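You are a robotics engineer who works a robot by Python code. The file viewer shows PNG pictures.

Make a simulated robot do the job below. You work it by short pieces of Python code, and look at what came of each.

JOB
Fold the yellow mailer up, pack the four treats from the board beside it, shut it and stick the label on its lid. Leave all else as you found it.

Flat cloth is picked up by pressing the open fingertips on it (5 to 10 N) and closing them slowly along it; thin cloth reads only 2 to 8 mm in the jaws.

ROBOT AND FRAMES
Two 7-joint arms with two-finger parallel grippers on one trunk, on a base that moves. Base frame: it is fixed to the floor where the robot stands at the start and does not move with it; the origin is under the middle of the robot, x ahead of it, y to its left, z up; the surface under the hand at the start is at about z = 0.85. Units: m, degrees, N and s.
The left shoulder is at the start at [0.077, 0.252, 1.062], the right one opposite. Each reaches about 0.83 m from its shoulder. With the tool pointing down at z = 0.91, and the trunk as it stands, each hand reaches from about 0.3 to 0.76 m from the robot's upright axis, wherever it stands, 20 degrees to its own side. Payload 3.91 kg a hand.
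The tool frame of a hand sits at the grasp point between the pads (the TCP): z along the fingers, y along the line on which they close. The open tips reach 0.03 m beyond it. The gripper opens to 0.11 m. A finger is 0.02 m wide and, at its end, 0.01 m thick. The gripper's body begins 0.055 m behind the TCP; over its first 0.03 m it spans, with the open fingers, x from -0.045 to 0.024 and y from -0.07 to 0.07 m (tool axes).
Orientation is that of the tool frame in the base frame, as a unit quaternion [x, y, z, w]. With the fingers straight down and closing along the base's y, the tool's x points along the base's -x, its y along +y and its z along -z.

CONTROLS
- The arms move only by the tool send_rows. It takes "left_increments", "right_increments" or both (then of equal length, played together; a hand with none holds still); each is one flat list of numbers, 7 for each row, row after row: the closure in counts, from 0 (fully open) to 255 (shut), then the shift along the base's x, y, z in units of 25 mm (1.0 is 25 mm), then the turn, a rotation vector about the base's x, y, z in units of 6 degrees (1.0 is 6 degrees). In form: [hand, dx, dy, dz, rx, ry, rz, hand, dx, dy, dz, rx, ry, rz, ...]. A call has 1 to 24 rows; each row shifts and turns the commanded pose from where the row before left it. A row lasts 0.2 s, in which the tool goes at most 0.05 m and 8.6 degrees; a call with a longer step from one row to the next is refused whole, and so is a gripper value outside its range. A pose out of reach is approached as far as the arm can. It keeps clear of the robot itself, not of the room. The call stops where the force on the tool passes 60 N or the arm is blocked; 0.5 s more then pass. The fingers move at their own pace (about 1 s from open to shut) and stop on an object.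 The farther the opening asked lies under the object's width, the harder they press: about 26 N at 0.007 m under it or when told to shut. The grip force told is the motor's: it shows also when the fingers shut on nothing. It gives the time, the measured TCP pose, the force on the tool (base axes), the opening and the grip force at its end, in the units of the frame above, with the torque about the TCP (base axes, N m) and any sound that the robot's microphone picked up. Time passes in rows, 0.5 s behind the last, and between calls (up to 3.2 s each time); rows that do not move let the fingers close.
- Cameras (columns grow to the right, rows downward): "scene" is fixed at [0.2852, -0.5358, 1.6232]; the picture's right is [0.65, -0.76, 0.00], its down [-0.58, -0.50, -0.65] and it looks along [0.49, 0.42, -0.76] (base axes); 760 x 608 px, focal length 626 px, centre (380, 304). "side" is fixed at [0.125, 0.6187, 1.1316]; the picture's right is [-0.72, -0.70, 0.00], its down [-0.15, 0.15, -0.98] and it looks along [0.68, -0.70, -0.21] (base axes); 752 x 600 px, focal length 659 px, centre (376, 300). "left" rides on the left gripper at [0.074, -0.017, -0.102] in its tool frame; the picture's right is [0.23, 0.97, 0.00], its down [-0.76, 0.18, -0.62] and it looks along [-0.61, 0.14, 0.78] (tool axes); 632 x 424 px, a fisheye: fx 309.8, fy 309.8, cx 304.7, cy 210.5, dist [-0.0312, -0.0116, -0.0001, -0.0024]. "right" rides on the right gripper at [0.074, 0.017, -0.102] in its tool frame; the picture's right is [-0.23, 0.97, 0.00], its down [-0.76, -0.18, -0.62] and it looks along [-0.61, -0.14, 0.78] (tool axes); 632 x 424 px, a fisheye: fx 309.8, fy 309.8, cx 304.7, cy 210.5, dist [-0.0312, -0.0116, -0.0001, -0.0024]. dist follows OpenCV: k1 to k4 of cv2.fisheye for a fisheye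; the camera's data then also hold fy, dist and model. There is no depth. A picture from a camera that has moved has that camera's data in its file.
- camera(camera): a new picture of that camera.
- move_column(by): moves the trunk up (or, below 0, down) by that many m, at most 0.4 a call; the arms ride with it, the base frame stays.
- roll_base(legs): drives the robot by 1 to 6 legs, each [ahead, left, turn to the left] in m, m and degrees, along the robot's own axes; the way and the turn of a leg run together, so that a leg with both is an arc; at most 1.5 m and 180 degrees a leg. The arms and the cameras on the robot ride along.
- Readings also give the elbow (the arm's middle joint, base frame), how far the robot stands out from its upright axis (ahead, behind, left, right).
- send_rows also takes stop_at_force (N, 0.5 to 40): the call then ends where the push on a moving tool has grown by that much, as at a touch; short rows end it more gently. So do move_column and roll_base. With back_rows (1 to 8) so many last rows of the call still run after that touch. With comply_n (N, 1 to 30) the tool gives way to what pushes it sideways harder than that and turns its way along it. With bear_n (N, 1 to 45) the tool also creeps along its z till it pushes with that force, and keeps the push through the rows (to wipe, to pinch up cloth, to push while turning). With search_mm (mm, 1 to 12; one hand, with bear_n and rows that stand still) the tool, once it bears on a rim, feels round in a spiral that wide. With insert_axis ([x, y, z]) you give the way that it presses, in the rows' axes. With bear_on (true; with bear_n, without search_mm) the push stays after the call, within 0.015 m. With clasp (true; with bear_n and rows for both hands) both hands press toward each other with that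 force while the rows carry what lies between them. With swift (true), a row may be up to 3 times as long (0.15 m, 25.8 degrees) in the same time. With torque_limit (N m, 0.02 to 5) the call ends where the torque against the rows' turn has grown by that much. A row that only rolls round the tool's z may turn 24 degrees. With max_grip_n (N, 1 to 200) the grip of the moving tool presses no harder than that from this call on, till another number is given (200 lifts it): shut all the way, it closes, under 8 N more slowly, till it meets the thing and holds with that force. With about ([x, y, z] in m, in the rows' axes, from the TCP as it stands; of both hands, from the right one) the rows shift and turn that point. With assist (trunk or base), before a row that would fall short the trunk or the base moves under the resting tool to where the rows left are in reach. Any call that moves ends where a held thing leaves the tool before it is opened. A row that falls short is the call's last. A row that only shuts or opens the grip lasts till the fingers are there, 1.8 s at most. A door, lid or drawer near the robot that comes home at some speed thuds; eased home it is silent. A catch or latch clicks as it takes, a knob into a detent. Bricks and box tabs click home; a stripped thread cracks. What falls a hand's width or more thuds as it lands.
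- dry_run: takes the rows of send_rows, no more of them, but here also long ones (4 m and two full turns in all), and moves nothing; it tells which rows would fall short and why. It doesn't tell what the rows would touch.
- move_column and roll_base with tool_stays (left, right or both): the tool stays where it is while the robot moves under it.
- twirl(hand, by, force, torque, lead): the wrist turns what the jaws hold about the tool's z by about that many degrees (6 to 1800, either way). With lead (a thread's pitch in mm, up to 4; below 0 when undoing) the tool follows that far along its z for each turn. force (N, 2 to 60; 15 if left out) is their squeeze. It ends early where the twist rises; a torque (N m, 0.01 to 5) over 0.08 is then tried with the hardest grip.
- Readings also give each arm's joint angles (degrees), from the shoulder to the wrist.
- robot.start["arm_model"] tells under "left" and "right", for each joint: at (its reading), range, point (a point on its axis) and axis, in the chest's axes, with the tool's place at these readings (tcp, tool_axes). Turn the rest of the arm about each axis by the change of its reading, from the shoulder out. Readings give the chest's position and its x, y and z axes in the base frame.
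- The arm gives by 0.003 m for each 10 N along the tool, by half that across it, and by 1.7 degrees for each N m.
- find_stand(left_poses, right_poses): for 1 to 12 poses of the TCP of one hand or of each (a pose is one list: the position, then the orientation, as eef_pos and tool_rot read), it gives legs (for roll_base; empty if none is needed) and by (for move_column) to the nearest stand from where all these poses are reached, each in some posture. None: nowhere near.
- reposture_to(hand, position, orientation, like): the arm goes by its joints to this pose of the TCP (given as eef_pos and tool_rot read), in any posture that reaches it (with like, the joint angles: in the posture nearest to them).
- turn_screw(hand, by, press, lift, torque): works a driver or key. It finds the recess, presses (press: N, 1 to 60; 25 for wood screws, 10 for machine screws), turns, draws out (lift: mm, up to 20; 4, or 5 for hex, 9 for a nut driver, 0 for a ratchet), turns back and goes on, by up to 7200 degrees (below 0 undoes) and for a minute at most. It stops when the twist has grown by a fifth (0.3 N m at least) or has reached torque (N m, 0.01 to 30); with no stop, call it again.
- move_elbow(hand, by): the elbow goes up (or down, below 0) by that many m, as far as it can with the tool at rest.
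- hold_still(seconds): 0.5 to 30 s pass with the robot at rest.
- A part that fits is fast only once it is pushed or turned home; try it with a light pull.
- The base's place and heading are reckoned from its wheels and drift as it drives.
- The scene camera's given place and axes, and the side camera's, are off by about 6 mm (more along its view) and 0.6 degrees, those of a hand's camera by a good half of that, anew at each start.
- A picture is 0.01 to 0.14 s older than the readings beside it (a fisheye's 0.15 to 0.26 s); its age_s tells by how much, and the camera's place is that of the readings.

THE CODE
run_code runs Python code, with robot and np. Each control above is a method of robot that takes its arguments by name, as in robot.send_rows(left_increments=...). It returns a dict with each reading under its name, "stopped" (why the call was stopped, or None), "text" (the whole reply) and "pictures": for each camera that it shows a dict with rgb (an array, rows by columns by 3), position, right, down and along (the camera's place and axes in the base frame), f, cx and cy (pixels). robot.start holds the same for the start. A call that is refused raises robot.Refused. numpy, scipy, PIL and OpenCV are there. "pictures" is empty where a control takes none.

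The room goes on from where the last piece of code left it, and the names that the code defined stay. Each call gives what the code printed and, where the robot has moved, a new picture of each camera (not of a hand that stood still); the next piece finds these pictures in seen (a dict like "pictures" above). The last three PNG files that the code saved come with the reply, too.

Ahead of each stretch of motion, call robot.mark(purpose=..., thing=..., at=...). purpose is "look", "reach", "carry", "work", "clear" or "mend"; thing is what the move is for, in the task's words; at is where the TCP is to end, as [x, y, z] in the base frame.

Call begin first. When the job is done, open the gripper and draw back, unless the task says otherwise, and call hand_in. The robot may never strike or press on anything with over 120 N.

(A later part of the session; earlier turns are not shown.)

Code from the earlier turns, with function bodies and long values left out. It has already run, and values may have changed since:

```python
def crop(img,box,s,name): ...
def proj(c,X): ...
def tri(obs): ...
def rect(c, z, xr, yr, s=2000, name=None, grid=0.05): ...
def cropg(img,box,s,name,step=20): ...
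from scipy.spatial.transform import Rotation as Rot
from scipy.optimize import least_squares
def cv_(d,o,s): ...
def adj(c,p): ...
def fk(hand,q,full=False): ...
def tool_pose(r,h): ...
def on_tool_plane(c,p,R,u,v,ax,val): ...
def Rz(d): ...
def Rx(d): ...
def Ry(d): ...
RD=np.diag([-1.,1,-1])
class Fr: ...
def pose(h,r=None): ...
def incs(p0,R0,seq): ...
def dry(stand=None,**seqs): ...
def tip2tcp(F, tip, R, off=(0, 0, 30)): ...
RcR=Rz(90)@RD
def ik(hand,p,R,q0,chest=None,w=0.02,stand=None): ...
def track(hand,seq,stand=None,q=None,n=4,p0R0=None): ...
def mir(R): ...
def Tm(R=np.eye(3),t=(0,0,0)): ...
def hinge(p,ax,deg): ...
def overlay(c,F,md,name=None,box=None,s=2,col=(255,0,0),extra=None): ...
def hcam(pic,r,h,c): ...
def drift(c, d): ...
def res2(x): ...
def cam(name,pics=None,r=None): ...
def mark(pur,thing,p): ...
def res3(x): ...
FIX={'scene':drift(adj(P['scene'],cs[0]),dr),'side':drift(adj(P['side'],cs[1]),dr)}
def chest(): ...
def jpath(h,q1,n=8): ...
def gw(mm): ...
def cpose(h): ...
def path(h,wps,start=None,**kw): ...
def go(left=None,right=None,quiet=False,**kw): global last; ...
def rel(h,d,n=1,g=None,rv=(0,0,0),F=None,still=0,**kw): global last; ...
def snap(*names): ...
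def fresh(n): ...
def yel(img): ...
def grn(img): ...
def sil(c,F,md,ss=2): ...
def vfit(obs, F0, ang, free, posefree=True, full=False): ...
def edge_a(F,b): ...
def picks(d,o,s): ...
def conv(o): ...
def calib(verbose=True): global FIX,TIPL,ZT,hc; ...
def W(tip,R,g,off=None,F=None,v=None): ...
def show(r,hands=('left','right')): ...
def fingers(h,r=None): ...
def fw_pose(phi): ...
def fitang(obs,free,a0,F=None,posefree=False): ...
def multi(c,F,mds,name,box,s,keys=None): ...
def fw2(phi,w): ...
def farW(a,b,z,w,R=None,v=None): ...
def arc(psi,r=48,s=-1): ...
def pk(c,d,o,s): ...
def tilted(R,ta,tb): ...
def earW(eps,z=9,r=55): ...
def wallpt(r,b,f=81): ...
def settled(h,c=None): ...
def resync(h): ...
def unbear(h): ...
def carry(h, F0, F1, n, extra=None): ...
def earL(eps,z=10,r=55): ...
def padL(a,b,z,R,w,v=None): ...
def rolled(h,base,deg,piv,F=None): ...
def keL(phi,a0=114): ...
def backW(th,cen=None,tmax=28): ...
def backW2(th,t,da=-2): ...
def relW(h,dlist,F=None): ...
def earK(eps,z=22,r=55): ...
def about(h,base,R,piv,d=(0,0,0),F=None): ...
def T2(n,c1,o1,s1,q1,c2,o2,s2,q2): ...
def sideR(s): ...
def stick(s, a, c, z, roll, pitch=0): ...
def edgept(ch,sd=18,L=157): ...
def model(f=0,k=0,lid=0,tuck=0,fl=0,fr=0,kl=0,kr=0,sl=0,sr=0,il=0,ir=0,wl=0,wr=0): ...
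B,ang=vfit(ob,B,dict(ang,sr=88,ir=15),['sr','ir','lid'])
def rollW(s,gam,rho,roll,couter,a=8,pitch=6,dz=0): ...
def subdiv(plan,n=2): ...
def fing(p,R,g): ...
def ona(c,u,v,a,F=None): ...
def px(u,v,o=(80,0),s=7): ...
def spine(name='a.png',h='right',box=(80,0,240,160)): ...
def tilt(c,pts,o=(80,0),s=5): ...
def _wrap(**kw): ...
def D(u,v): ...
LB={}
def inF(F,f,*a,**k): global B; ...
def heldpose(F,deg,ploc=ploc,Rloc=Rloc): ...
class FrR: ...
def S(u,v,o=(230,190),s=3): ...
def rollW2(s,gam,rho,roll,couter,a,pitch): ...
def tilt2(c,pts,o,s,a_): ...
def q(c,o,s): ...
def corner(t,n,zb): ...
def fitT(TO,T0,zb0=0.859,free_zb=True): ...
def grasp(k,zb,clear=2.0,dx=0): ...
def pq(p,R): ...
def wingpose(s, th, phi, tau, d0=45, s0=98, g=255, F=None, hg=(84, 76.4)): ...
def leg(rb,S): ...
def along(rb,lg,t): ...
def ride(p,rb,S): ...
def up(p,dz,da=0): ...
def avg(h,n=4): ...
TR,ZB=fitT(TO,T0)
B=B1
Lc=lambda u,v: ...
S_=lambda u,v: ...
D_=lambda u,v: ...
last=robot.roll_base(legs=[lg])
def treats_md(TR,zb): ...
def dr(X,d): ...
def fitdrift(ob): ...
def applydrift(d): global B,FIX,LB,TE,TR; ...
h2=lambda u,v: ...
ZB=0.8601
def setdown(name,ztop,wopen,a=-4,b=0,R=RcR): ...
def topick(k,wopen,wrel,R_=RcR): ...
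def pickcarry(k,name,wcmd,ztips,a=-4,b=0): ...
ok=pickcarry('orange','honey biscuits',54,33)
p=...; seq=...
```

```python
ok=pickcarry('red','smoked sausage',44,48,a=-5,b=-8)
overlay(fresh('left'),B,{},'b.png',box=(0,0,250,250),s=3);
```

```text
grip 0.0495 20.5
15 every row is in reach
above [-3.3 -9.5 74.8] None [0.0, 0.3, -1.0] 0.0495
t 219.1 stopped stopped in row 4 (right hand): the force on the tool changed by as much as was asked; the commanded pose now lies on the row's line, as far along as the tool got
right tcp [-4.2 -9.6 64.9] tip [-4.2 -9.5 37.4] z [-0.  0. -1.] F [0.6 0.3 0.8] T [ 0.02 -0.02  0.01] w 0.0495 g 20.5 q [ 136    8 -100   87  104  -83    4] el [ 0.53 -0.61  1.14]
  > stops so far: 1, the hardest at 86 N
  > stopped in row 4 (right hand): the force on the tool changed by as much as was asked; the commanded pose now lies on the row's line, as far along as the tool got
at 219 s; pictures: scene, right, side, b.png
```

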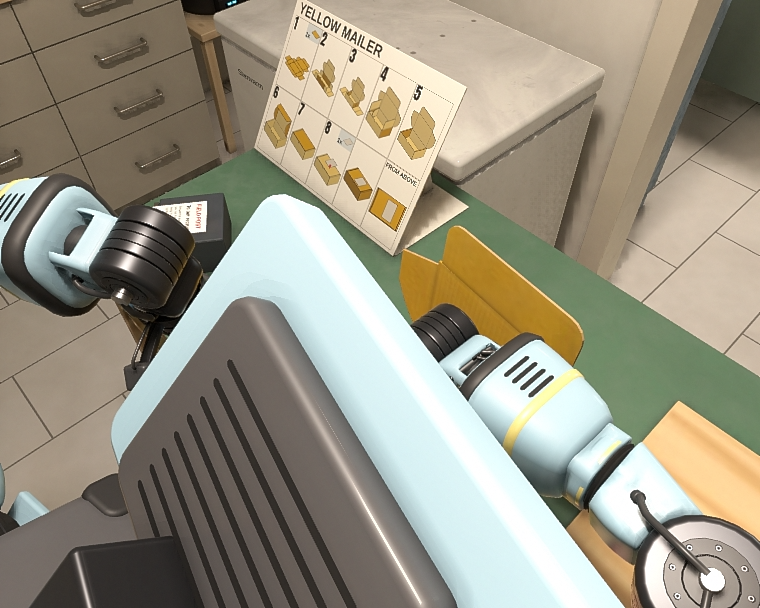

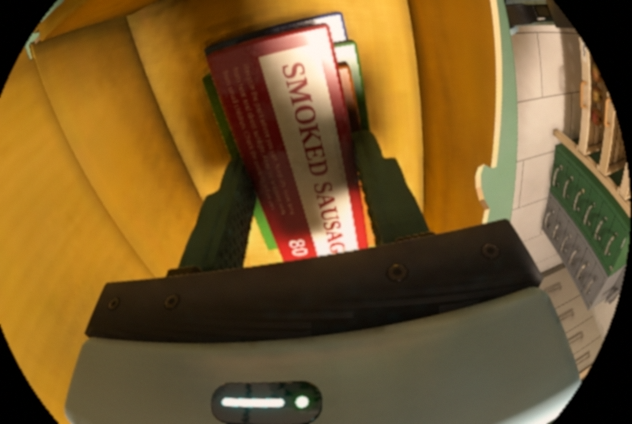

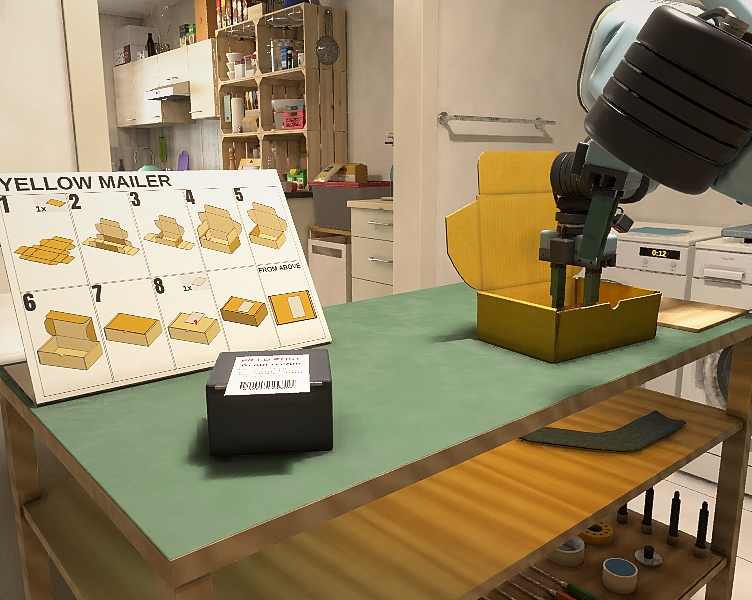

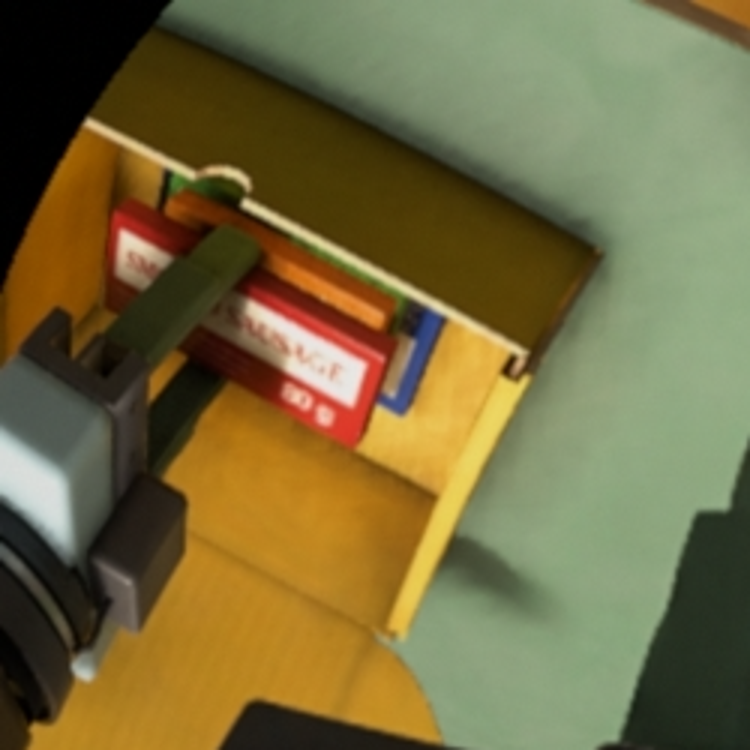

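```python
HG=[81,76.4];CW=107.5
def wingpose(s,th,phi,tau,d0=46,s0=98,g=255,flip=False,back=0,F=None):
    t,f,ta=np.radians([th,phi,tau])
    u=np.array([-np.cos(t),0,np.sin(t)]);n=np.array([-np.sin(t),0,-np.cos(t)]);e=np.array([0,s,0.])
    dv=e*np.cos(f)+n*np.sin(f)
    z=-(u*np.cos(ta)+dv*np.sin(ta));x=(dv*np.cos(ta)-u*np.sin(ta))*(-1 if flip else 1)
    tip=np.array([HG[0],s*CW,HG[1]])+u*s0+dv*d0-z*back
    return W(tip,np.stack([x,np.cross(z,x),z],1),g,F=F)
e_lab=(LB['lab_TL']+LB['lab_TR']-LB['lab_BL']-LB['lab_BR']);e_lab[2]=0;e_lab/=np.linalg.norm(e_lab);m_lab=(LB['lab_BL']+LB['lab_BR'])/2
print(e_lab,m_lab,np.degrees(np.arctan2(e_lab[1],e_lab[0])))
def horiz(yaw,down,camleft=True):
    # tool pointing along yaw, dipped by down, jaws closing up and down
    R=np.stack([[0,1,0],[0,0,1],[1,0,0]],1).astype(float)
    if not camleft: R=R@Rz(180)
    return Rz(yaw)@Ry(down)@R
yl=np.degrees(np.arctan2(e_lab[1],e_lab[0]))
for st in [(0.03,-0.18,-12),(0.05,-0.17,-12),(0.02,-0.14,-15)]:
    print(st)
    q_=track('right',[wingpose(-1,98,0,22),wingpose(-1,95,50,22),wingpose(-1,90,95,22),wingpose(-1,55,93,18),W((-40,0,200),Ry(-10)@RcR,0),W((-45,0,110),Ry(-22)@RcR,0)],stand=st)
    q_=track('left',[wingpose(1,98,0,22,flip=True),wingpose(1,95,50,22,flip=True),wingpose(1,90,95,22,flip=True),wingpose(1,55,93,18,flip=True)],stand=st,q=[135,32,-90,100,-85,85,-60])
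    for cl_ in(True,False):
        track('left',[(m_lab-0.01*e_lab,horiz(yl,10,cl_)),(B.p((-65,0,100)),horiz(B.yaw,15,cl_))],stand=st,q=[120,70,-80,100,-30,60,-100 if cl_ else 80])
```

```text
[ 0.76607608 -0.64274991  0.        ] [0.58404214 0.29600601 0.92511336] -39.99718028699086
(0.03, -0.18, -12)
r [ 137    1  -91    6  117 -107  -77] err 13mm 1.7 elbow [ 0.37 -0.49  1.15] wrist [ 0.67 -0.55  1.22]
r [ 126  -23 -104    2  103 -115  -96] err 178mm 87.3 elbow [ 0.37 -0.35  1.07] wrist [ 0.68 -0.31  1.1 ]
r [ 114  -23 -109    2   96 -115  -85] err 244mm 124.6 elbow [ 0.37 -0.35  1.01] wrist [ 0.67 -0.31  0.97]
r [ 170  -18 -144  126   97  -31 -172] err 263mm 71.8 elbow [ 0.3  -0.37  1.28] wrist [ 0.35 -0.28  0.98]
r [152   8 -97  75 110 -91 -25] err 0mm 0.0 elbow [ 0.33 -0.52  1.23] wrist [ 0.53 -0.29  1.27]
r [141  13 -95  96  87 -84  -8] err 0mm 0.0 elbow [ 0.35 -0.55  1.17] wrist [ 0.48 -0.28  1.16]
l [138   8 -94  19 -59 104 -71] err 9mm 1.4 elbow [ 0.48 -0.    1.15] wrist [ 0.76 -0.09  1.22]
l [141  28 -91  72 -75  84   7] err 0mm 0.0 elbow [0.47 0.12 1.16] wrist [ 0.66 -0.12  1.24]
l [145  23 -94  83 -90  88  66] err 0mm 0.0 elbow [0.47 0.09 1.18] wrist [ 0.58 -0.2   1.23]
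l [ 142   32 -102  122 -129   83   99] err 0mm 0.0 elbow [0.46 0.14 1.16] wrist [ 0.45 -0.16  1.11]
l [ 88 108 -87  96  26  44 -33] err 0mm 0.0 elbow [0.17 0.38 1.11] wrist [0.43 0.42 0.96]
l [ 135    9 -112  120   23 -101   28] err 0mm 0.0 elbow [0.48 0.01 1.13] wrist [ 0.37 -0.25  1.  ]
l [ 62 110 -70  96  41  49 137] err 0mm 0.0 elbow [0.19 0.37 1.14] wrist [0.43 0.42 0.96]
l [ 57  -9 -46 120 141  86 -57] err 0mm 0.0 elbow [ 0.3  -0.05  0.78] wrist [ 0.36 -0.25  1.  ]
(0.05, -0.17, -12)
r [ 137    4  -93   11  119 -108  -76] err 0mm 0.1 elbow [ 0.39 -0.5   1.15] wrist [ 0.68 -0.55  1.23]
r [ 118  -23 -107    2  104 -115 -116] err 238mm 106.1 elbow [ 0.39 -0.34  1.03] wrist [ 0.7  -0.3   1.02]
r [ 104  -23 -107    2  103 -115 -125] err 340mm 162.4 elbow [ 0.38 -0.34  0.96] wrist [ 0.67 -0.29  0.87]
r [ 170  -11 -145  132   77  -43 -172] err 213mm 54.8 elbow [ 0.32 -0.4   1.28] wrist [ 0.35 -0.3   0.99]
r [154  11 -97  82 111 -90 -22] err 0mm 0.0 elbow [ 0.35 -0.53  1.23] wrist [ 0.53 -0.29  1.27]
r [142  16 -95 101  87 -85  -5] err 0mm 0.0 elbow [ 0.36 -0.56  1.17] wrist [ 0.48 -0.28  1.16]
l [ 140    9 -104   25  -49  101  -68] err 0mm 0.0 elbow [0.5  0.02 1.16] wrist [ 0.77 -0.09  1.23]
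l [141  29 -89  77 -76  84  11] err 0mm 0.0 elbow [0.49 0.13 1.16] wrist [ 0.66 -0.12  1.24]
l [145  22 -94  87 -90  89  70] err 0mm 0.0 elbow [0.49 0.09 1.19] wrist [ 0.58 -0.2   1.23]
l [ 144   30 -102  124 -128   86  103] err 0mm 0.0 elbow [0.49 0.14 1.17] wrist [ 0.45 -0.16  1.11]
l [ 88 111 -88 101  29  43 -36] err 0mm 0.0 elbow [0.17 0.39 1.12] wrist [0.43 0.42 0.96]
l [ 137    5 -113  121   27 -103   32] err 0mm 0.0 elbow [ 0.5  -0.01  1.14] wrist [ 0.37 -0.25  1.  ]
l [ 64 113 -74 101  43  49 133] err 0mm 0.0 elbow [0.2  0.38 1.15] wrist [0.43 0.42 0.96]
l [ 56 -10 -49 121 138  88 -57] err 0mm 0.0 elbow [ 0.31 -0.05  0.77] wrist [ 0.36 -0.25  1.  ]
(0.02, -0.14, -15)
r [ 137    0  -90    5  115 -106  -81] err 35mm 4.6 elbow [ 0.35 -0.46  1.15] wrist [ 0.63 -0.55  1.22]
r [ 131  -23 -102    2  104 -115  -83] err 161mm 71.5 elbow [ 0.35 -0.33  1.1 ] wrist [ 0.66 -0.3   1.15]
r [ 119  -23 -107    2   96 -110  -72] err 208mm 107.0 elbow [ 0.35 -0.33  1.04] wrist [ 0.66 -0.3   1.03]
r [ 170  -23 -147  123   60   -5 -172] err 324mm 56.8 elbow [ 0.28 -0.32  1.27] wrist [ 0.34 -0.25  0.97]
r [ 141    7  -81   71  -85  102 -172] err 0mm 36.7 elbow [ 0.33 -0.5   1.17] wrist [ 0.53 -0.29  1.27]
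r [ 143   14  -98   93  -92   80 -172] err 0mm 22.1 elbow [ 0.32 -0.53  1.18] wrist [ 0.48 -0.28  1.16]
l [137   7 -94  17 -60 103 -69] err 13mm 1.8 elbow [0.47 0.01 1.15] wrist [ 0.76 -0.09  1.22]
l [141  26 -91  69 -76  84   8] err 0mm 0.0 elbow [0.48 0.12 1.16] wrist [ 0.66 -0.12  1.24]
l [145  20 -95  79 -90  88  67] err 0mm 0.0 elbow [0.47 0.09 1.18] wrist [ 0.58 -0.2   1.23]
l [ 143   29 -103  118 -129   84  101] err 0mm 0.0 elbow [0.47 0.14 1.16] wrist [ 0.45 -0.16  1.11]
l [ 87 112 -87 102  32  40 -39] err 0mm 0.0 elbow [0.17 0.41 1.12] wrist [0.43 0.42 0.96]
l [ 135    6 -112  115   25 -100   28] err 0mm 0.0 elbow [0.48 0.01 1.13] wrist [ 0.37 -0.25  1.  ]
l [ 67 113 -75 102  46  45 131] err 0mm 0.0 elbow [0.19 0.4  1.15] wrist [0.43 0.42 0.96]
l [ 61 -10 -46 115 139  87 -53] err 0mm 0.0 elbow [ 0.31 -0.04  0.79] wrist [ 0.36 -0.25  1.  ]
at 219 s; pictures: none, as the robot has not moved
```

```python
for st in [(0.10,-0.19,-11,0),(0.085,-0.19,-11,0.08),(0.115,-0.19,-11,0)]:
    print(st)
    q_=track('right',[wingpose(-1,96,0,20),wingpose(-1,93,50,20),wingpose(-1,90,95,20),wingpose(-1,58,93,18),W((-40,0,200),Ry(-10)@RcR,0),W((-45,0,110),Ry(-22)@RcR,0)],stand=st)
    q_=track('left',[wingpose(1,96,0,20,flip=True),wingpose(1,93,50,20,flip=True),wingpose(1,90,95,20,flip=True),wingpose(1,58,93,18,flip=True)],stand=st,q=[135,32,-90,100,-85,85,-60])
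    track('left',[(m_lab-0.01*e_lab,horiz(yl,10)),(B.p((-65,0,100)),horiz(B.yaw,15))],stand=st,q=[120,70,-80,100,-30,60,-100])
```

```text
(0.1, -0.19, -11, 0)
r [140  28 -91  62 120 -96 -51] err 0mm 0.0 elbow [ 0.39 -0.64  1.15] wrist [ 0.67 -0.55  1.23]
r [141  38 -87  93 103 -86  18] err 0mm 0.0 elbow [ 0.35 -0.68  1.16] wrist [ 0.58 -0.48  1.24]
r [147  29 -92  99  93 -91  75] err 0mm 0.0 elbow [ 0.38 -0.64  1.19] wrist [ 0.55 -0.39  1.23]
r [144  35 -98 134  57 -90 104] err 0mm 0.0 elbow [ 0.36 -0.67  1.17] wrist [ 0.42 -0.37  1.13]
r [149  14 -87  93 107 -96 -10] err 0mm 0.0 elbow [ 0.41 -0.56  1.21] wrist [ 0.53 -0.29  1.27]
r [143  17 -93 111  88 -87   5] err 0mm 0.0 elbow [ 0.42 -0.58  1.18] wrist [ 0.48 -0.28  1.16]
l [142  26 -96  61 -56  93 -51] err 0mm 0.0 elbow [0.54 0.1  1.17] wrist [ 0.76 -0.1   1.23]
l [141  35 -87  92 -78  86  20] err 0mm 0.0 elbow [0.52 0.15 1.16] wrist [ 0.65 -0.12  1.24]
l [147  26 -93  97 -86  90  76] err 0mm 0.0 elbow [0.53 0.1  1.19] wrist [ 0.59 -0.2   1.23]
l [ 146   31  -99  132 -122   89  106] err 0mm 0.0 elbow [0.52 0.13 1.18] wrist [ 0.46 -0.17  1.13]
l [ 86 117 -91 103  30  49 -39] err 0mm 0.0 elbow [0.19 0.37 1.13] wrist [0.43 0.42 0.96]
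l [ 143   -1 -116  129   34 -109   42] err 0mm 0.0 elbow [ 0.53 -0.05  1.17] wrist [ 0.37 -0.25  1.  ]
(0.085, -0.19, -11, 0.08)
r [133  29 -95  63 118 -88 -54] err 0mm 0.0 elbow [ 0.38 -0.64  1.2 ] wrist [ 0.67 -0.55  1.23]
r [137  38 -94  96  98 -76  18] err 0mm 0.0 elbow [ 0.34 -0.68  1.21] wrist [ 0.58 -0.48  1.24]
r [140  29 -97 101  86 -84  78] err 0mm 0.0 elbow [ 0.37 -0.64  1.23] wrist [ 0.55 -0.39  1.23]
r [ 137   33 -108  132   43  -87  109] err 0mm 0.0 elbow [ 0.37 -0.66  1.21] wrist [ 0.42 -0.37  1.13]
r [144  15 -94  97 101 -87  -8] err 0mm 0.0 elbow [ 0.4  -0.57  1.26] wrist [ 0.53 -0.29  1.27]
r [ 137   15 -101  111   79  -81    8] err 0mm 0.0 elbow [ 0.42 -0.57  1.22] wrist [ 0.48 -0.28  1.16]
l [ 136   26 -100   62  -58   86  -54] err 0mm 0.0 elbow [0.53 0.1  1.21] wrist [ 0.76 -0.1   1.23]
l [137  36 -95  95 -82  76  19] err 0mm 0.0 elbow [0.51 0.16 1.21] wrist [ 0.65 -0.12  1.24]
l [140  26 -97 100 -94  84  78] err 0mm 0.0 elbow [0.52 0.1  1.23] wrist [ 0.59 -0.2   1.23]
l [ 138   29 -109  131 -136   86  111] err 0mm 0.0 elbow [0.53 0.12 1.22] wrist [ 0.46 -0.17  1.13]
l [  85  106 -100   95   37   52  -52] err 0mm 0.0 elbow [0.22 0.37 1.18] wrist [0.43 0.42 0.96]
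l [  99   11  -98  123  164  112 -172] err 15mm 7.4 elbow [0.51 0.02 1.  ] wrist [ 0.36 -0.25  1.  ]
(0.115, -0.19, -11, 0)
r [140  31 -90  68 120 -95 -48] err 0mm 0.0 elbow [ 0.4  -0.65  1.15] wrist [ 0.67 -0.55  1.23]
r [142  40 -86  97 103 -86  20] err 0mm 0.0 elbow [ 0.36 -0.69  1.16] wrist [ 0.58 -0.48  1.24]
r [147  30 -92 103  94 -91  77] err 0mm 0.0 elbow [ 0.39 -0.64  1.19] wrist [ 0.55 -0.39  1.23]
r [145  35 -98 136  58 -91 106] err 0mm 0.0 elbow [ 0.37 -0.67  1.17] wrist [ 0.42 -0.37  1.13]
r [150  15 -87  97 108 -96  -7] err 0mm 0.0 elbow [ 0.42 -0.57  1.22] wrist [ 0.53 -0.29  1.27]
r [144  17 -93 114  89 -87   7] err 0mm 0.0 elbow [ 0.43 -0.58  1.18] wrist [ 0.48 -0.28  1.16]
l [142  28 -94  66 -57  93 -48] err 0mm 0.0 elbow [0.55 0.11 1.16] wrist [ 0.76 -0.1   1.23]
l [141  36 -86  96 -78  86  22] err 0mm 0.0 elbow [0.54 0.16 1.16] wrist [ 0.65 -0.12  1.24]
l [147  26 -92 100 -86  91  79] err 0mm 0.0 elbow [0.54 0.1  1.19] wrist [ 0.59 -0.2   1.23]
l [ 146   30  -99  134 -121   91  108] err 0mm 0.0 elbow [0.54 0.13 1.18] wrist [ 0.46 -0.17  1.13]
l [ 86 119 -92 105  31  50 -41] err 0mm 0.0 elbow [0.19 0.36 1.14] wrist [0.43 0.42 0.96]
l [ 144   -3 -116  130   36 -110   45] err 0mm 0.0 elbow [ 0.54 -0.06  1.17] wrist [ 0.37 -0.25  1.  ]
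at 219 s; pictures: none, as the robot has not moved
```

```python
S2=(0.087,-0.19,-11)
p0,R0=settled('right');pb=B.inv(p0);g=gw(62)
seq=[(p0+[0,0,.0005],R0,g)]*2
mark('clear','smoked sausage',p0+[0,0,.1]);go(right=seq,quiet=True);print(last['right_grip_width'])
rb=last['robot x, y, heading'];lg=leg(rb,S2)
pe=np.array([0.605,-0.50,1.09]);Re=Rz(-lg[2]*0.6)@B.R@Rx(12)@RcR
print(lg,[B.inv(ride(pe,rb,along(rb,lg,t_))).round(0) for t_ in (0,.33,.66,1)])
seq=path('right',[W((pb[0]-3,pb[1],85),RcR,g),W((-5,-70,150),RcR,gw(45)),(pe,Re,gw(26))],v=0.042)
print(dry(right=seq))
go(right=seq)
mark('reach','yellow mailer: lid wings',ride(pe,rb,S2))
last=robot.roll_base(legs=[leg(last['robot x, y, heading'],S2)]);resync('left');resync('right')
show(last);print(last['robot x, y, heading'])
cs={n:fresh(n) for n in ['scene','side','left','right']};md=model(**ang)
overlay(cs['right'],B,md,'a.png',s=2);overlay(cs['left'],B,md,'b.png',s=2);overlay(cs['scene'],B,md,'c.png',box=(310,215,630,570),s=3.5);
```

```text
0.0622
[-0.025918565055934296, 0.19358632170236925, -17.9] [array([  35., -197.,  237.]), array([   6., -190.,  237.]), array([ -23., -180.,  237.]), array([ -51., -167.,  237.])]
every row is in reach
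t 222.2 stopped None
left tcp [-180.2  173.9  194.7] tip [-175.3  176.7  167.8] z [ 0.18  0.1  -0.98] F [-0.3 -0.6  0.4] T [0.01 0.   0.  ] w 0.0241 g 0.0 q [ 155   59  -91  130  -72   98 -100] el [0.29 0.16 1.17]
right tcp [  35.3 -195.   236.8] tip [  34.2 -189.4  209.9] z [-0.04  0.2  -0.98] F [ 0.4 -0.5  0. ] T [ 0.01  0.01 -0.04] w 0.0263 g 0.1 q [147  42 -86 100 117 -96 -20] el [ 0.47 -0.8   1.18]
  > stops so far: 1, the hardest at 86 N
t 224.6 stopped None
left tcp [-141.2  258.8  194. ] tip [-135.6  260.   167.1] z [ 0.2   0.04 -0.98] F [ 0.8  0.5 -0.3] T [ 0.04  0.02 -0.03] w 0.0241 g 0.0 q [ 155   59  -91  130  -72   98 -100] el [0.43 0.28 1.17]
right tcp [ -45.  -158.5  236.6] tip [ -44.3 -152.9  209.7] z [ 0.02  0.2  -0.98] F [-0.3  0.5  0.3] T [-0.06 -0.02  0.  ] w 0.0263 g 0.1 q [147  42 -86 100 117 -96 -20] el [ 0.32 -0.7   1.17]
  > stops so far: 1, the hardest at 86 N
[0.0868, -0.1887, -10.5]
at 225 s; pictures: scene, right, left, side, a.png, b.png, c.png
```

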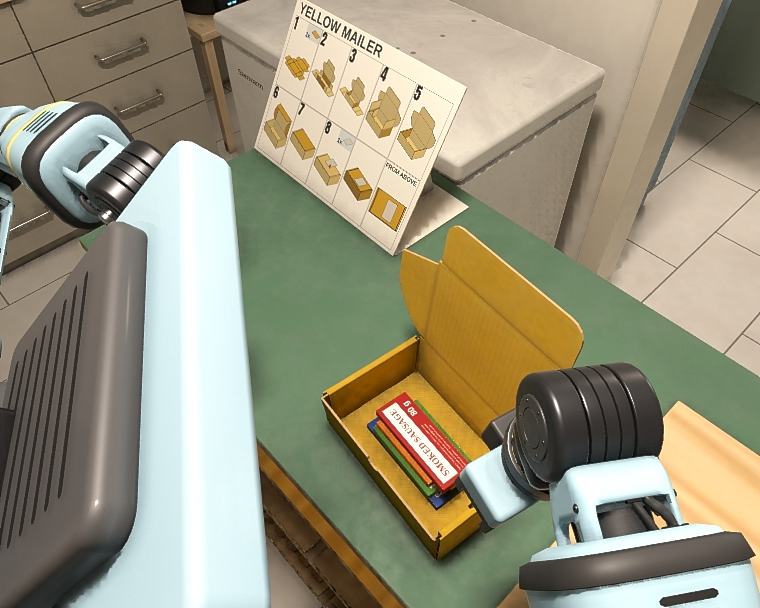

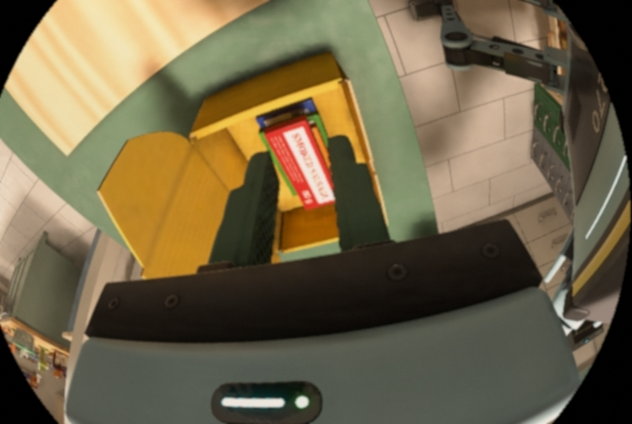

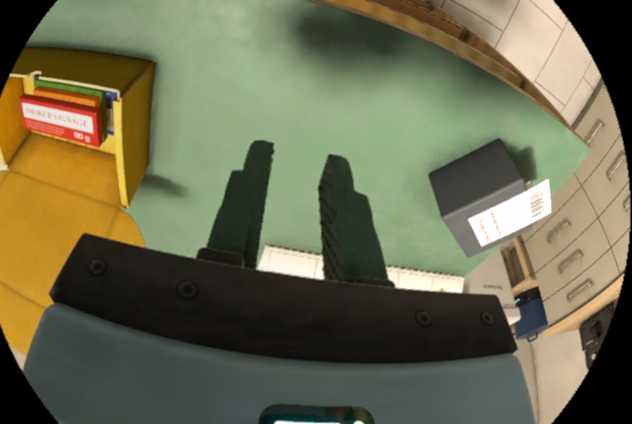

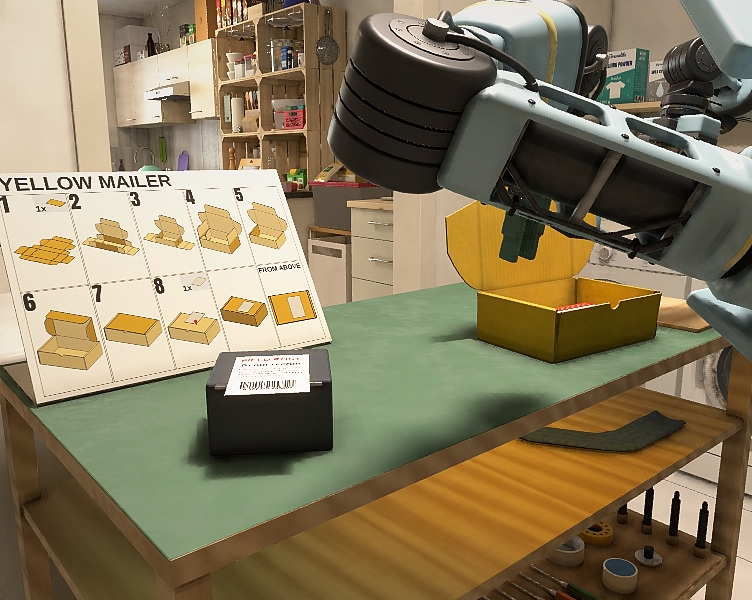

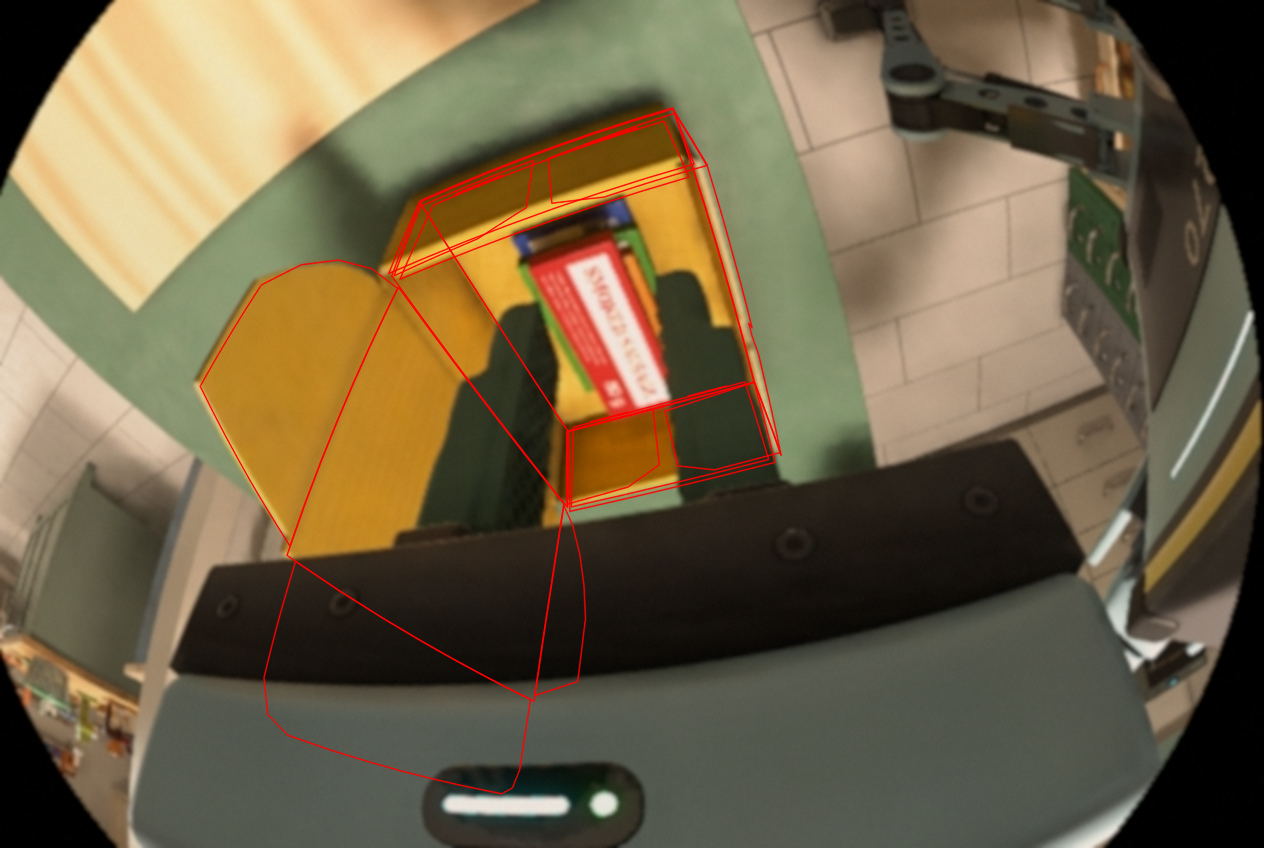

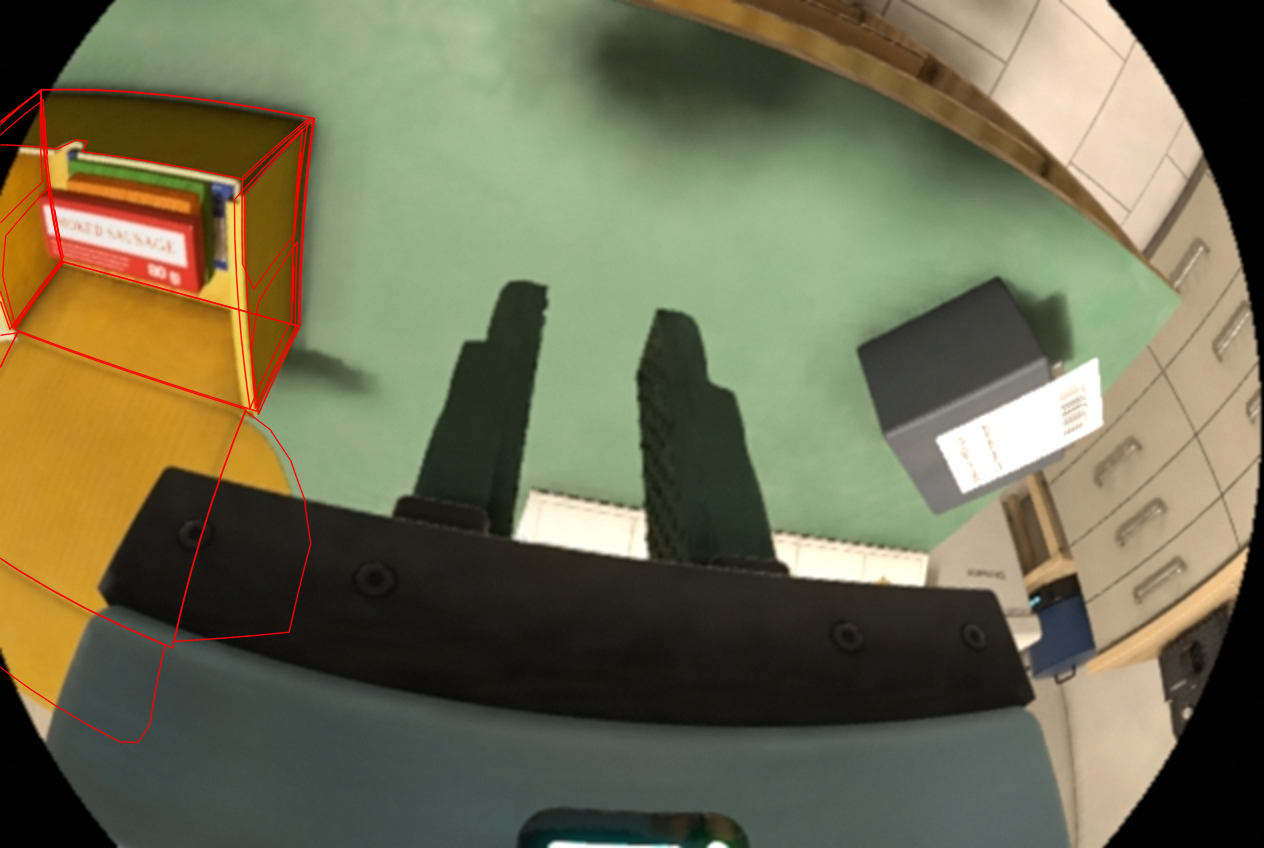

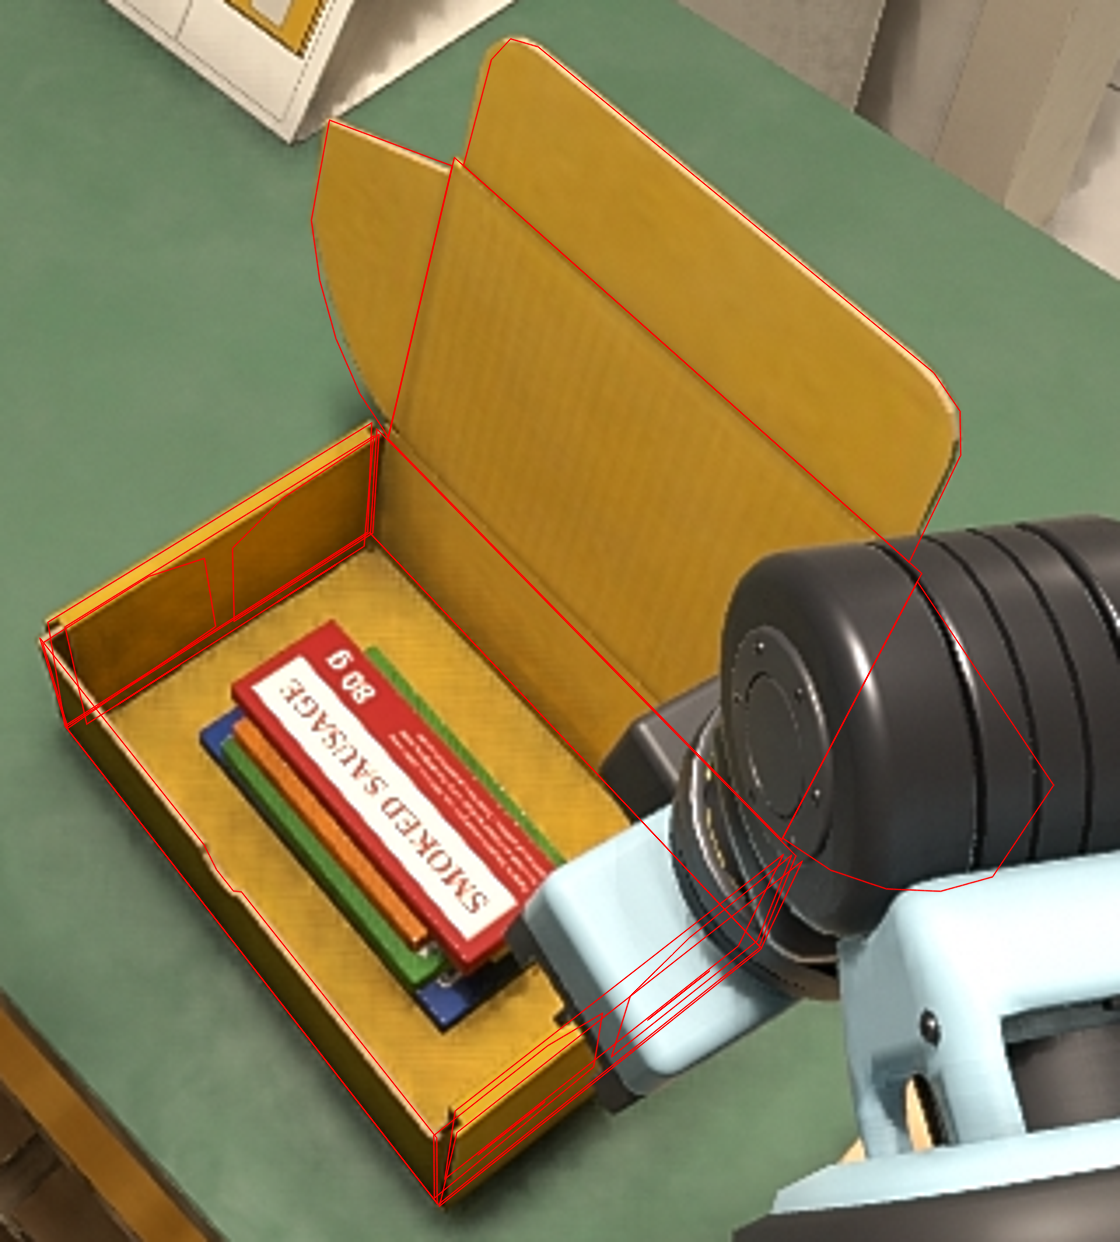

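```python
crop(avg('right'),(85,40,385,290),4,'a.png')
crop(avg('left'),(0,30,200,260),5,'b.png')
crop(avg('side'),(435,180,675,370),5,'c.png')
```

```text
at 225 s; pictures: a.png, b.png, c.png
```

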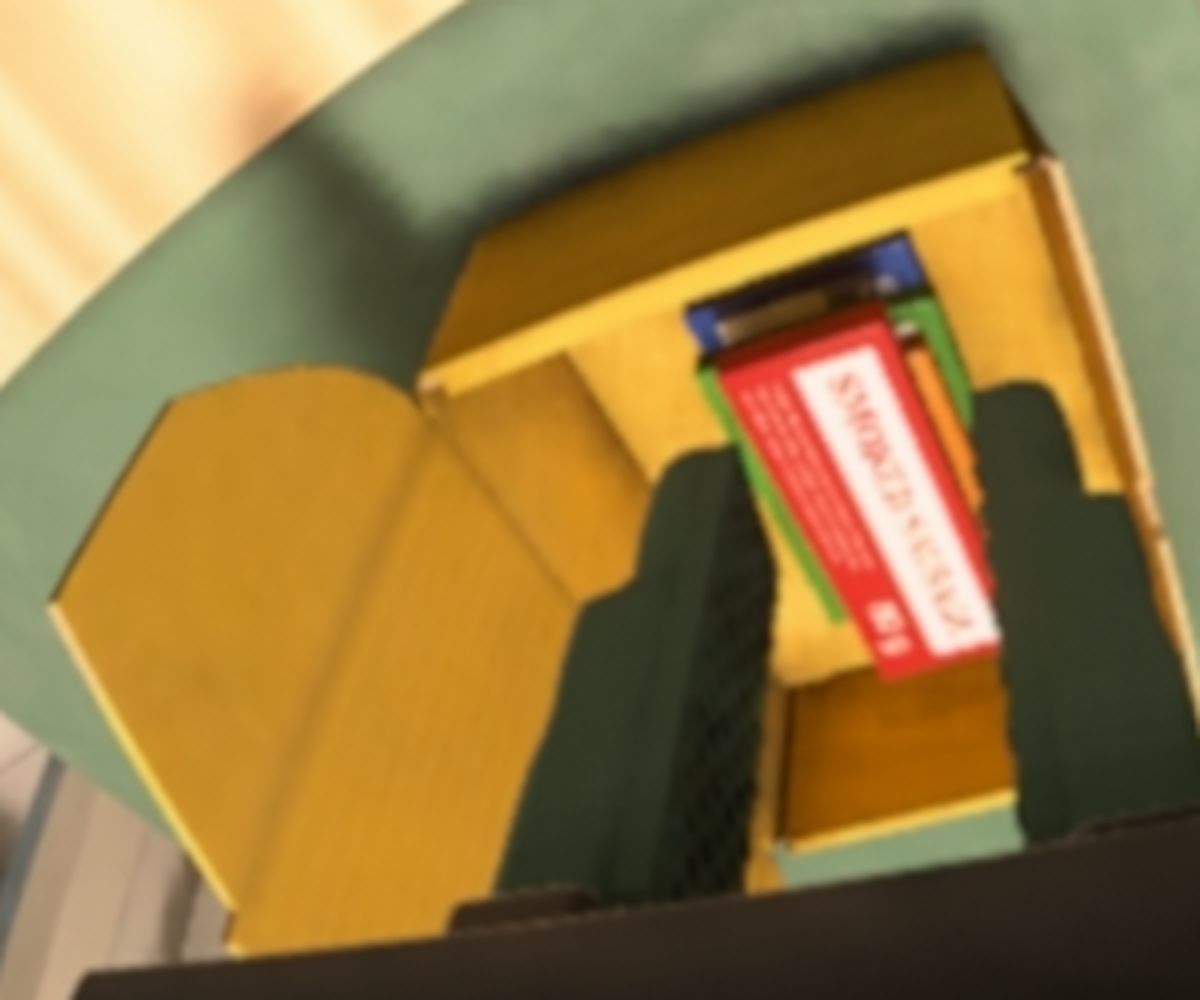

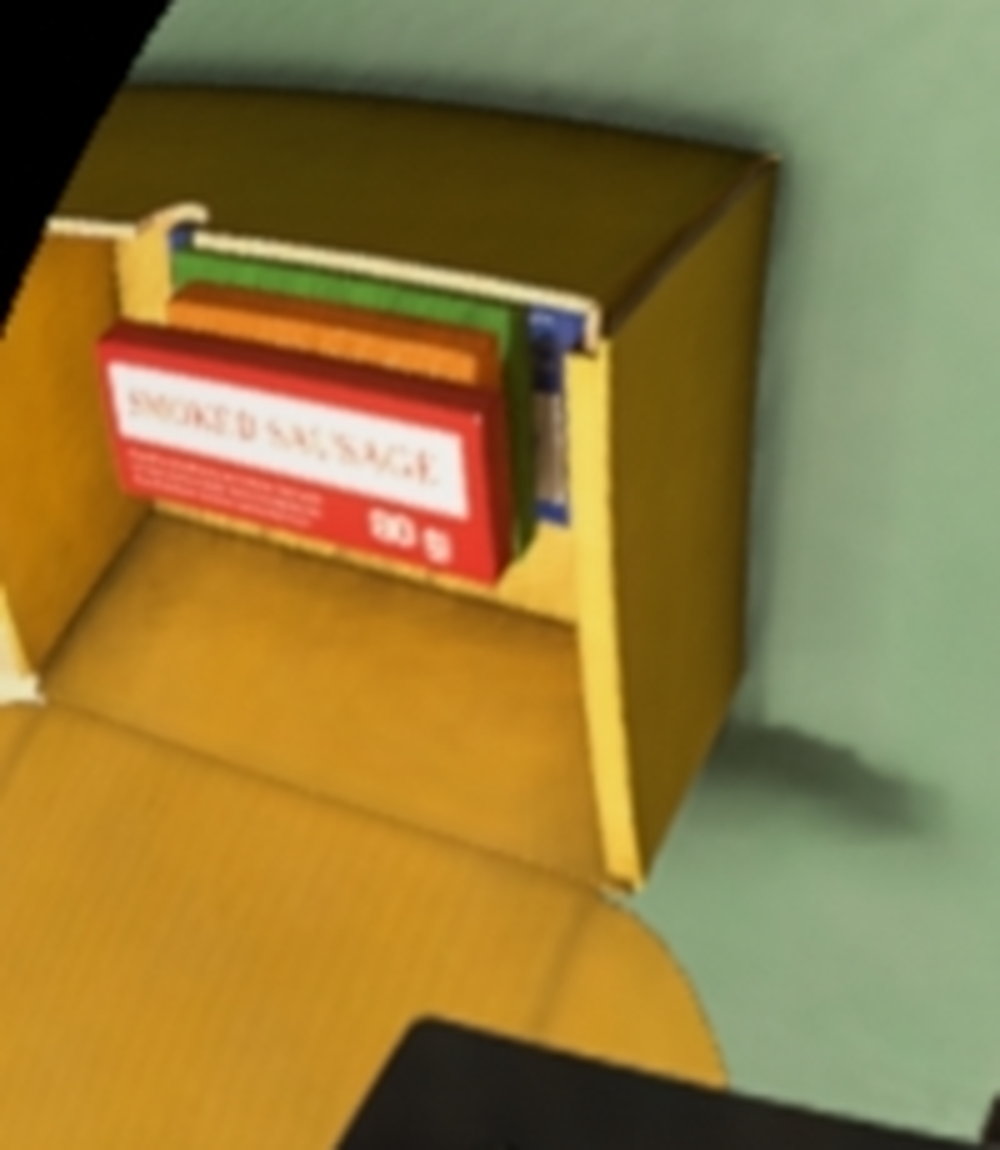

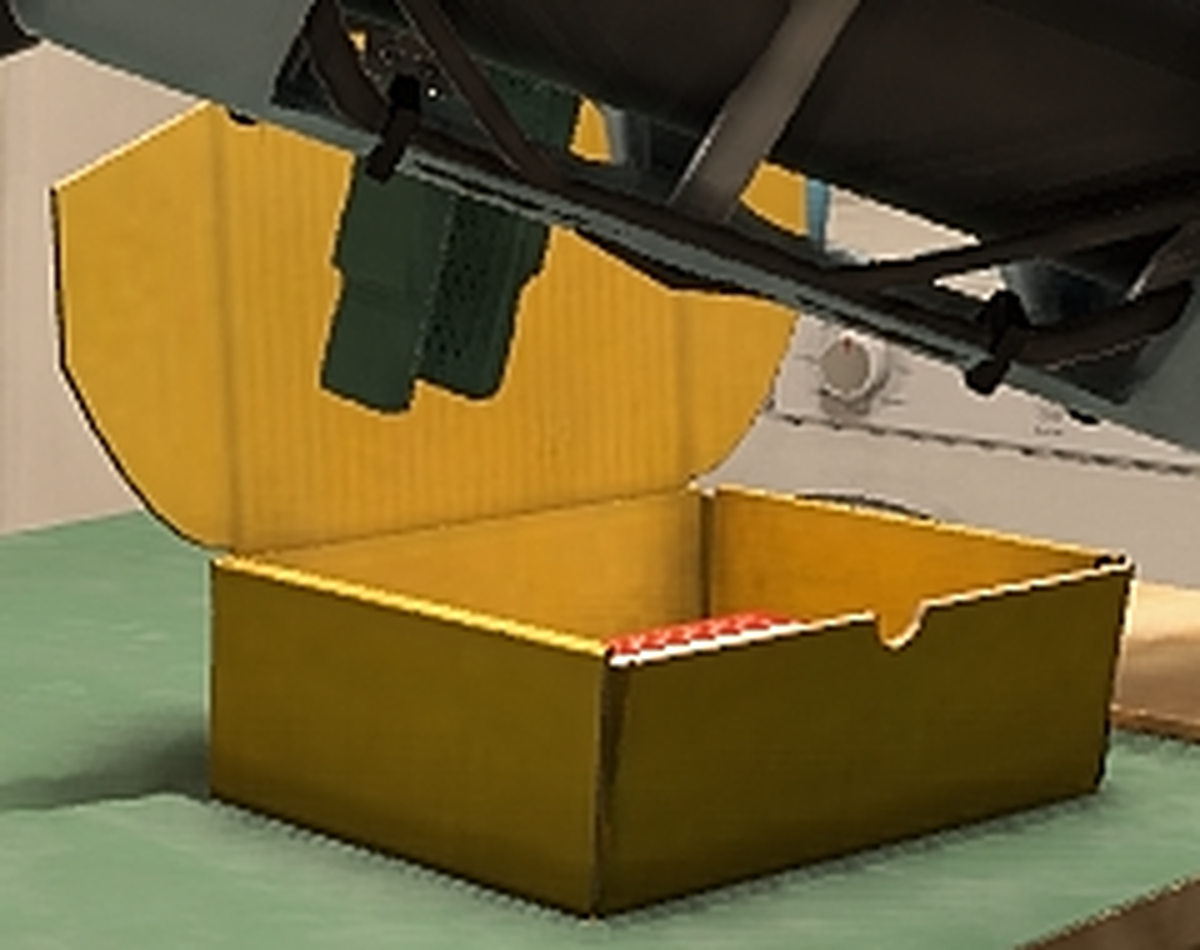

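```python
def bundle(PT,prior=0.01):
    ks=list(PT)
    def cams(d): return {n:(drift(c,d) if n in FIX else c) for n,c in cs.items()}
    X0=[tri([(cs[n],u,v) for n,u,v in PT[k]])[0] for k in ks]
    def r(x):
        C=cams(x[:3]);return np.r_[np.concatenate([(proj(C[n],x[3+3*i:6+3*i])[0]-(u,v))/(0.6 if n in FIX else 1) for i,k in enumerate(ks) for n,u,v in PT[k]]),x[:3]/prior]
    s=least_squares(r,np.r_[0,0,0,np.ravel(X0)],loss='soft_l1',x_scale=.001)
    C=cams(s.x[:3]);out={k:s.x[3+3*i:6+3*i] for i,k in enumerate(ks)}
    print('drift',(s.x[:3]*[1e3,1e3,57.3]).round(2))
    return s.x[:3],out,{k:[(n,(proj(C[n],out[k])[0]-(u,v)).round(1).tolist()) for n,u,v in PT[k]] for k in ks}
def mk(n,o,s): return lambda u,v:(n,o[0]+u/s-.5,o[1]+v/s-.5)
S_=mk('scene',(310,215),3.5);D_=mk('side',(435,180),5);L_=mk('left',(0,30),5);R_=mk('right',(85,40),4)
PT={'FLb':[S_(64,722),D_(594,917),L_(779,155)],'sLf':[S_(49,622),D_(607,652),L_(608,342)],'sLk':[S_(371,423),D_(213,562),L_(642,887)],
'wL5':[S_(330,121),D_(53,191)],'wL4':[S_(313,222),D_(62,365)],'fR':[S_(437,1138),D_(1133,566),R_(1058,162)],'fL':[S_(41,640),D_(612,662),L_(598,303)],'FRb':[S_(446,1208),D_(1100,788),R_(984,46)],
'sRk':[S_(803,862),R_(425,372)],'sRf':[S_(454,1133),R_(1030,152)],'wR5':[S_(1052,782),R_(52,604)],'wR4':[S_(993,877),R_(171,401)],'lidR':[S_(916,572),R_(230,948)],
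'hL':[S_(398,437),D_(238,555),L_(590,889)],'hR':[S_(795,828),D_(692,489),R_(433,420),L_(44,706)],'BLb':[D_(212,795),L_(745,668)]}
d,X,res=bundle(PT)
applydrift(d)
for k in X: print(k,B.inv(X[k]).round(1),res[k])
```

```text
drift [ 1.14 -2.61  0.12]
FLb [-77.7 118.4   1.7] [('scene', [-0.0, 0.3]), ('side', [-0.3, -0.2]), ('left', [0.0, -0.3])]
sLf [-77.7 118.7  77.1] [('scene', [-0.2, -0.0]), ('side', [-0.3, 0.2]), ('left', [-0.9, -0.1])]
sLk [ 78.1 119.4  76.8] [('scene', [0.1, -0.3]), ('side', [0.5, 0.1]), ('left', [0.4, -0.0])]
wL5 [ 96.  172.8 194.1] [('scene', [0.0, -0.0]), ('side', [0.0, 0.0])]
wL4 [ 89.2 173.4 142. ] [('scene', [0.0, -0.3]), ('side', [0.2, 0.2])]
fR [ -83.3 -116.2   74.8] [('scene', [0.1, 0.0]), ('side', [-0.4, -0.0]), ('right', [0.8, -0.3])]
fL [-82.9 116.   74.4] [('scene', [0.1, -0.6]), ('side', [2.9, 0.5]), ('left', [0.1, 0.5])]
FRb [ -76.5 -119.2    1.1] [('scene', [0.1, 0.2]), ('side', [-0.5, -0.1]), ('right', [1.0, -0.1])]
sRk [  82.8 -117.1   66.7] [('scene', [-0.1, 0.0]), ('right', [-0.2, 0.0])]
sRf [ -76.9 -117.2   69.6] [('scene', [-0.0, 0.3]), ('right', [-0.3, 0.9])]
wR5 [  99.2 -172.   189.8] [('scene', [-0.0, -0.0]), ('right', [-0.1, -0.0])]
wR4 [  90.8 -173.1  138.8] [('scene', [-0.0, -0.0]), ('right', [-0.0, -0.0])]
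lidR [ 100.4 -107.4  223.1] [('scene', [-0.1, 0.0]), ('right', [-0.3, 0.0])]
hL [ 81.6 106.3  77.8] [('scene', [0.2, -0.0]), ('side', [0.2, -0.4]), ('left', [1.6, -0.8])]
hR [  83.7 -109.2   77.6] [('scene', [-0.4, 0.5]), ('side', [-0.7, -1.1]), ('right', [-1.3, 0.2]), ('left', [0.3, -1.6])]
BLb [ 78.2 117.8   1.2] [('side', [0.1, 0.1]), ('left', [0.1, 0.2])]
at 225 s; pictures: none, as the robot has not moved
```

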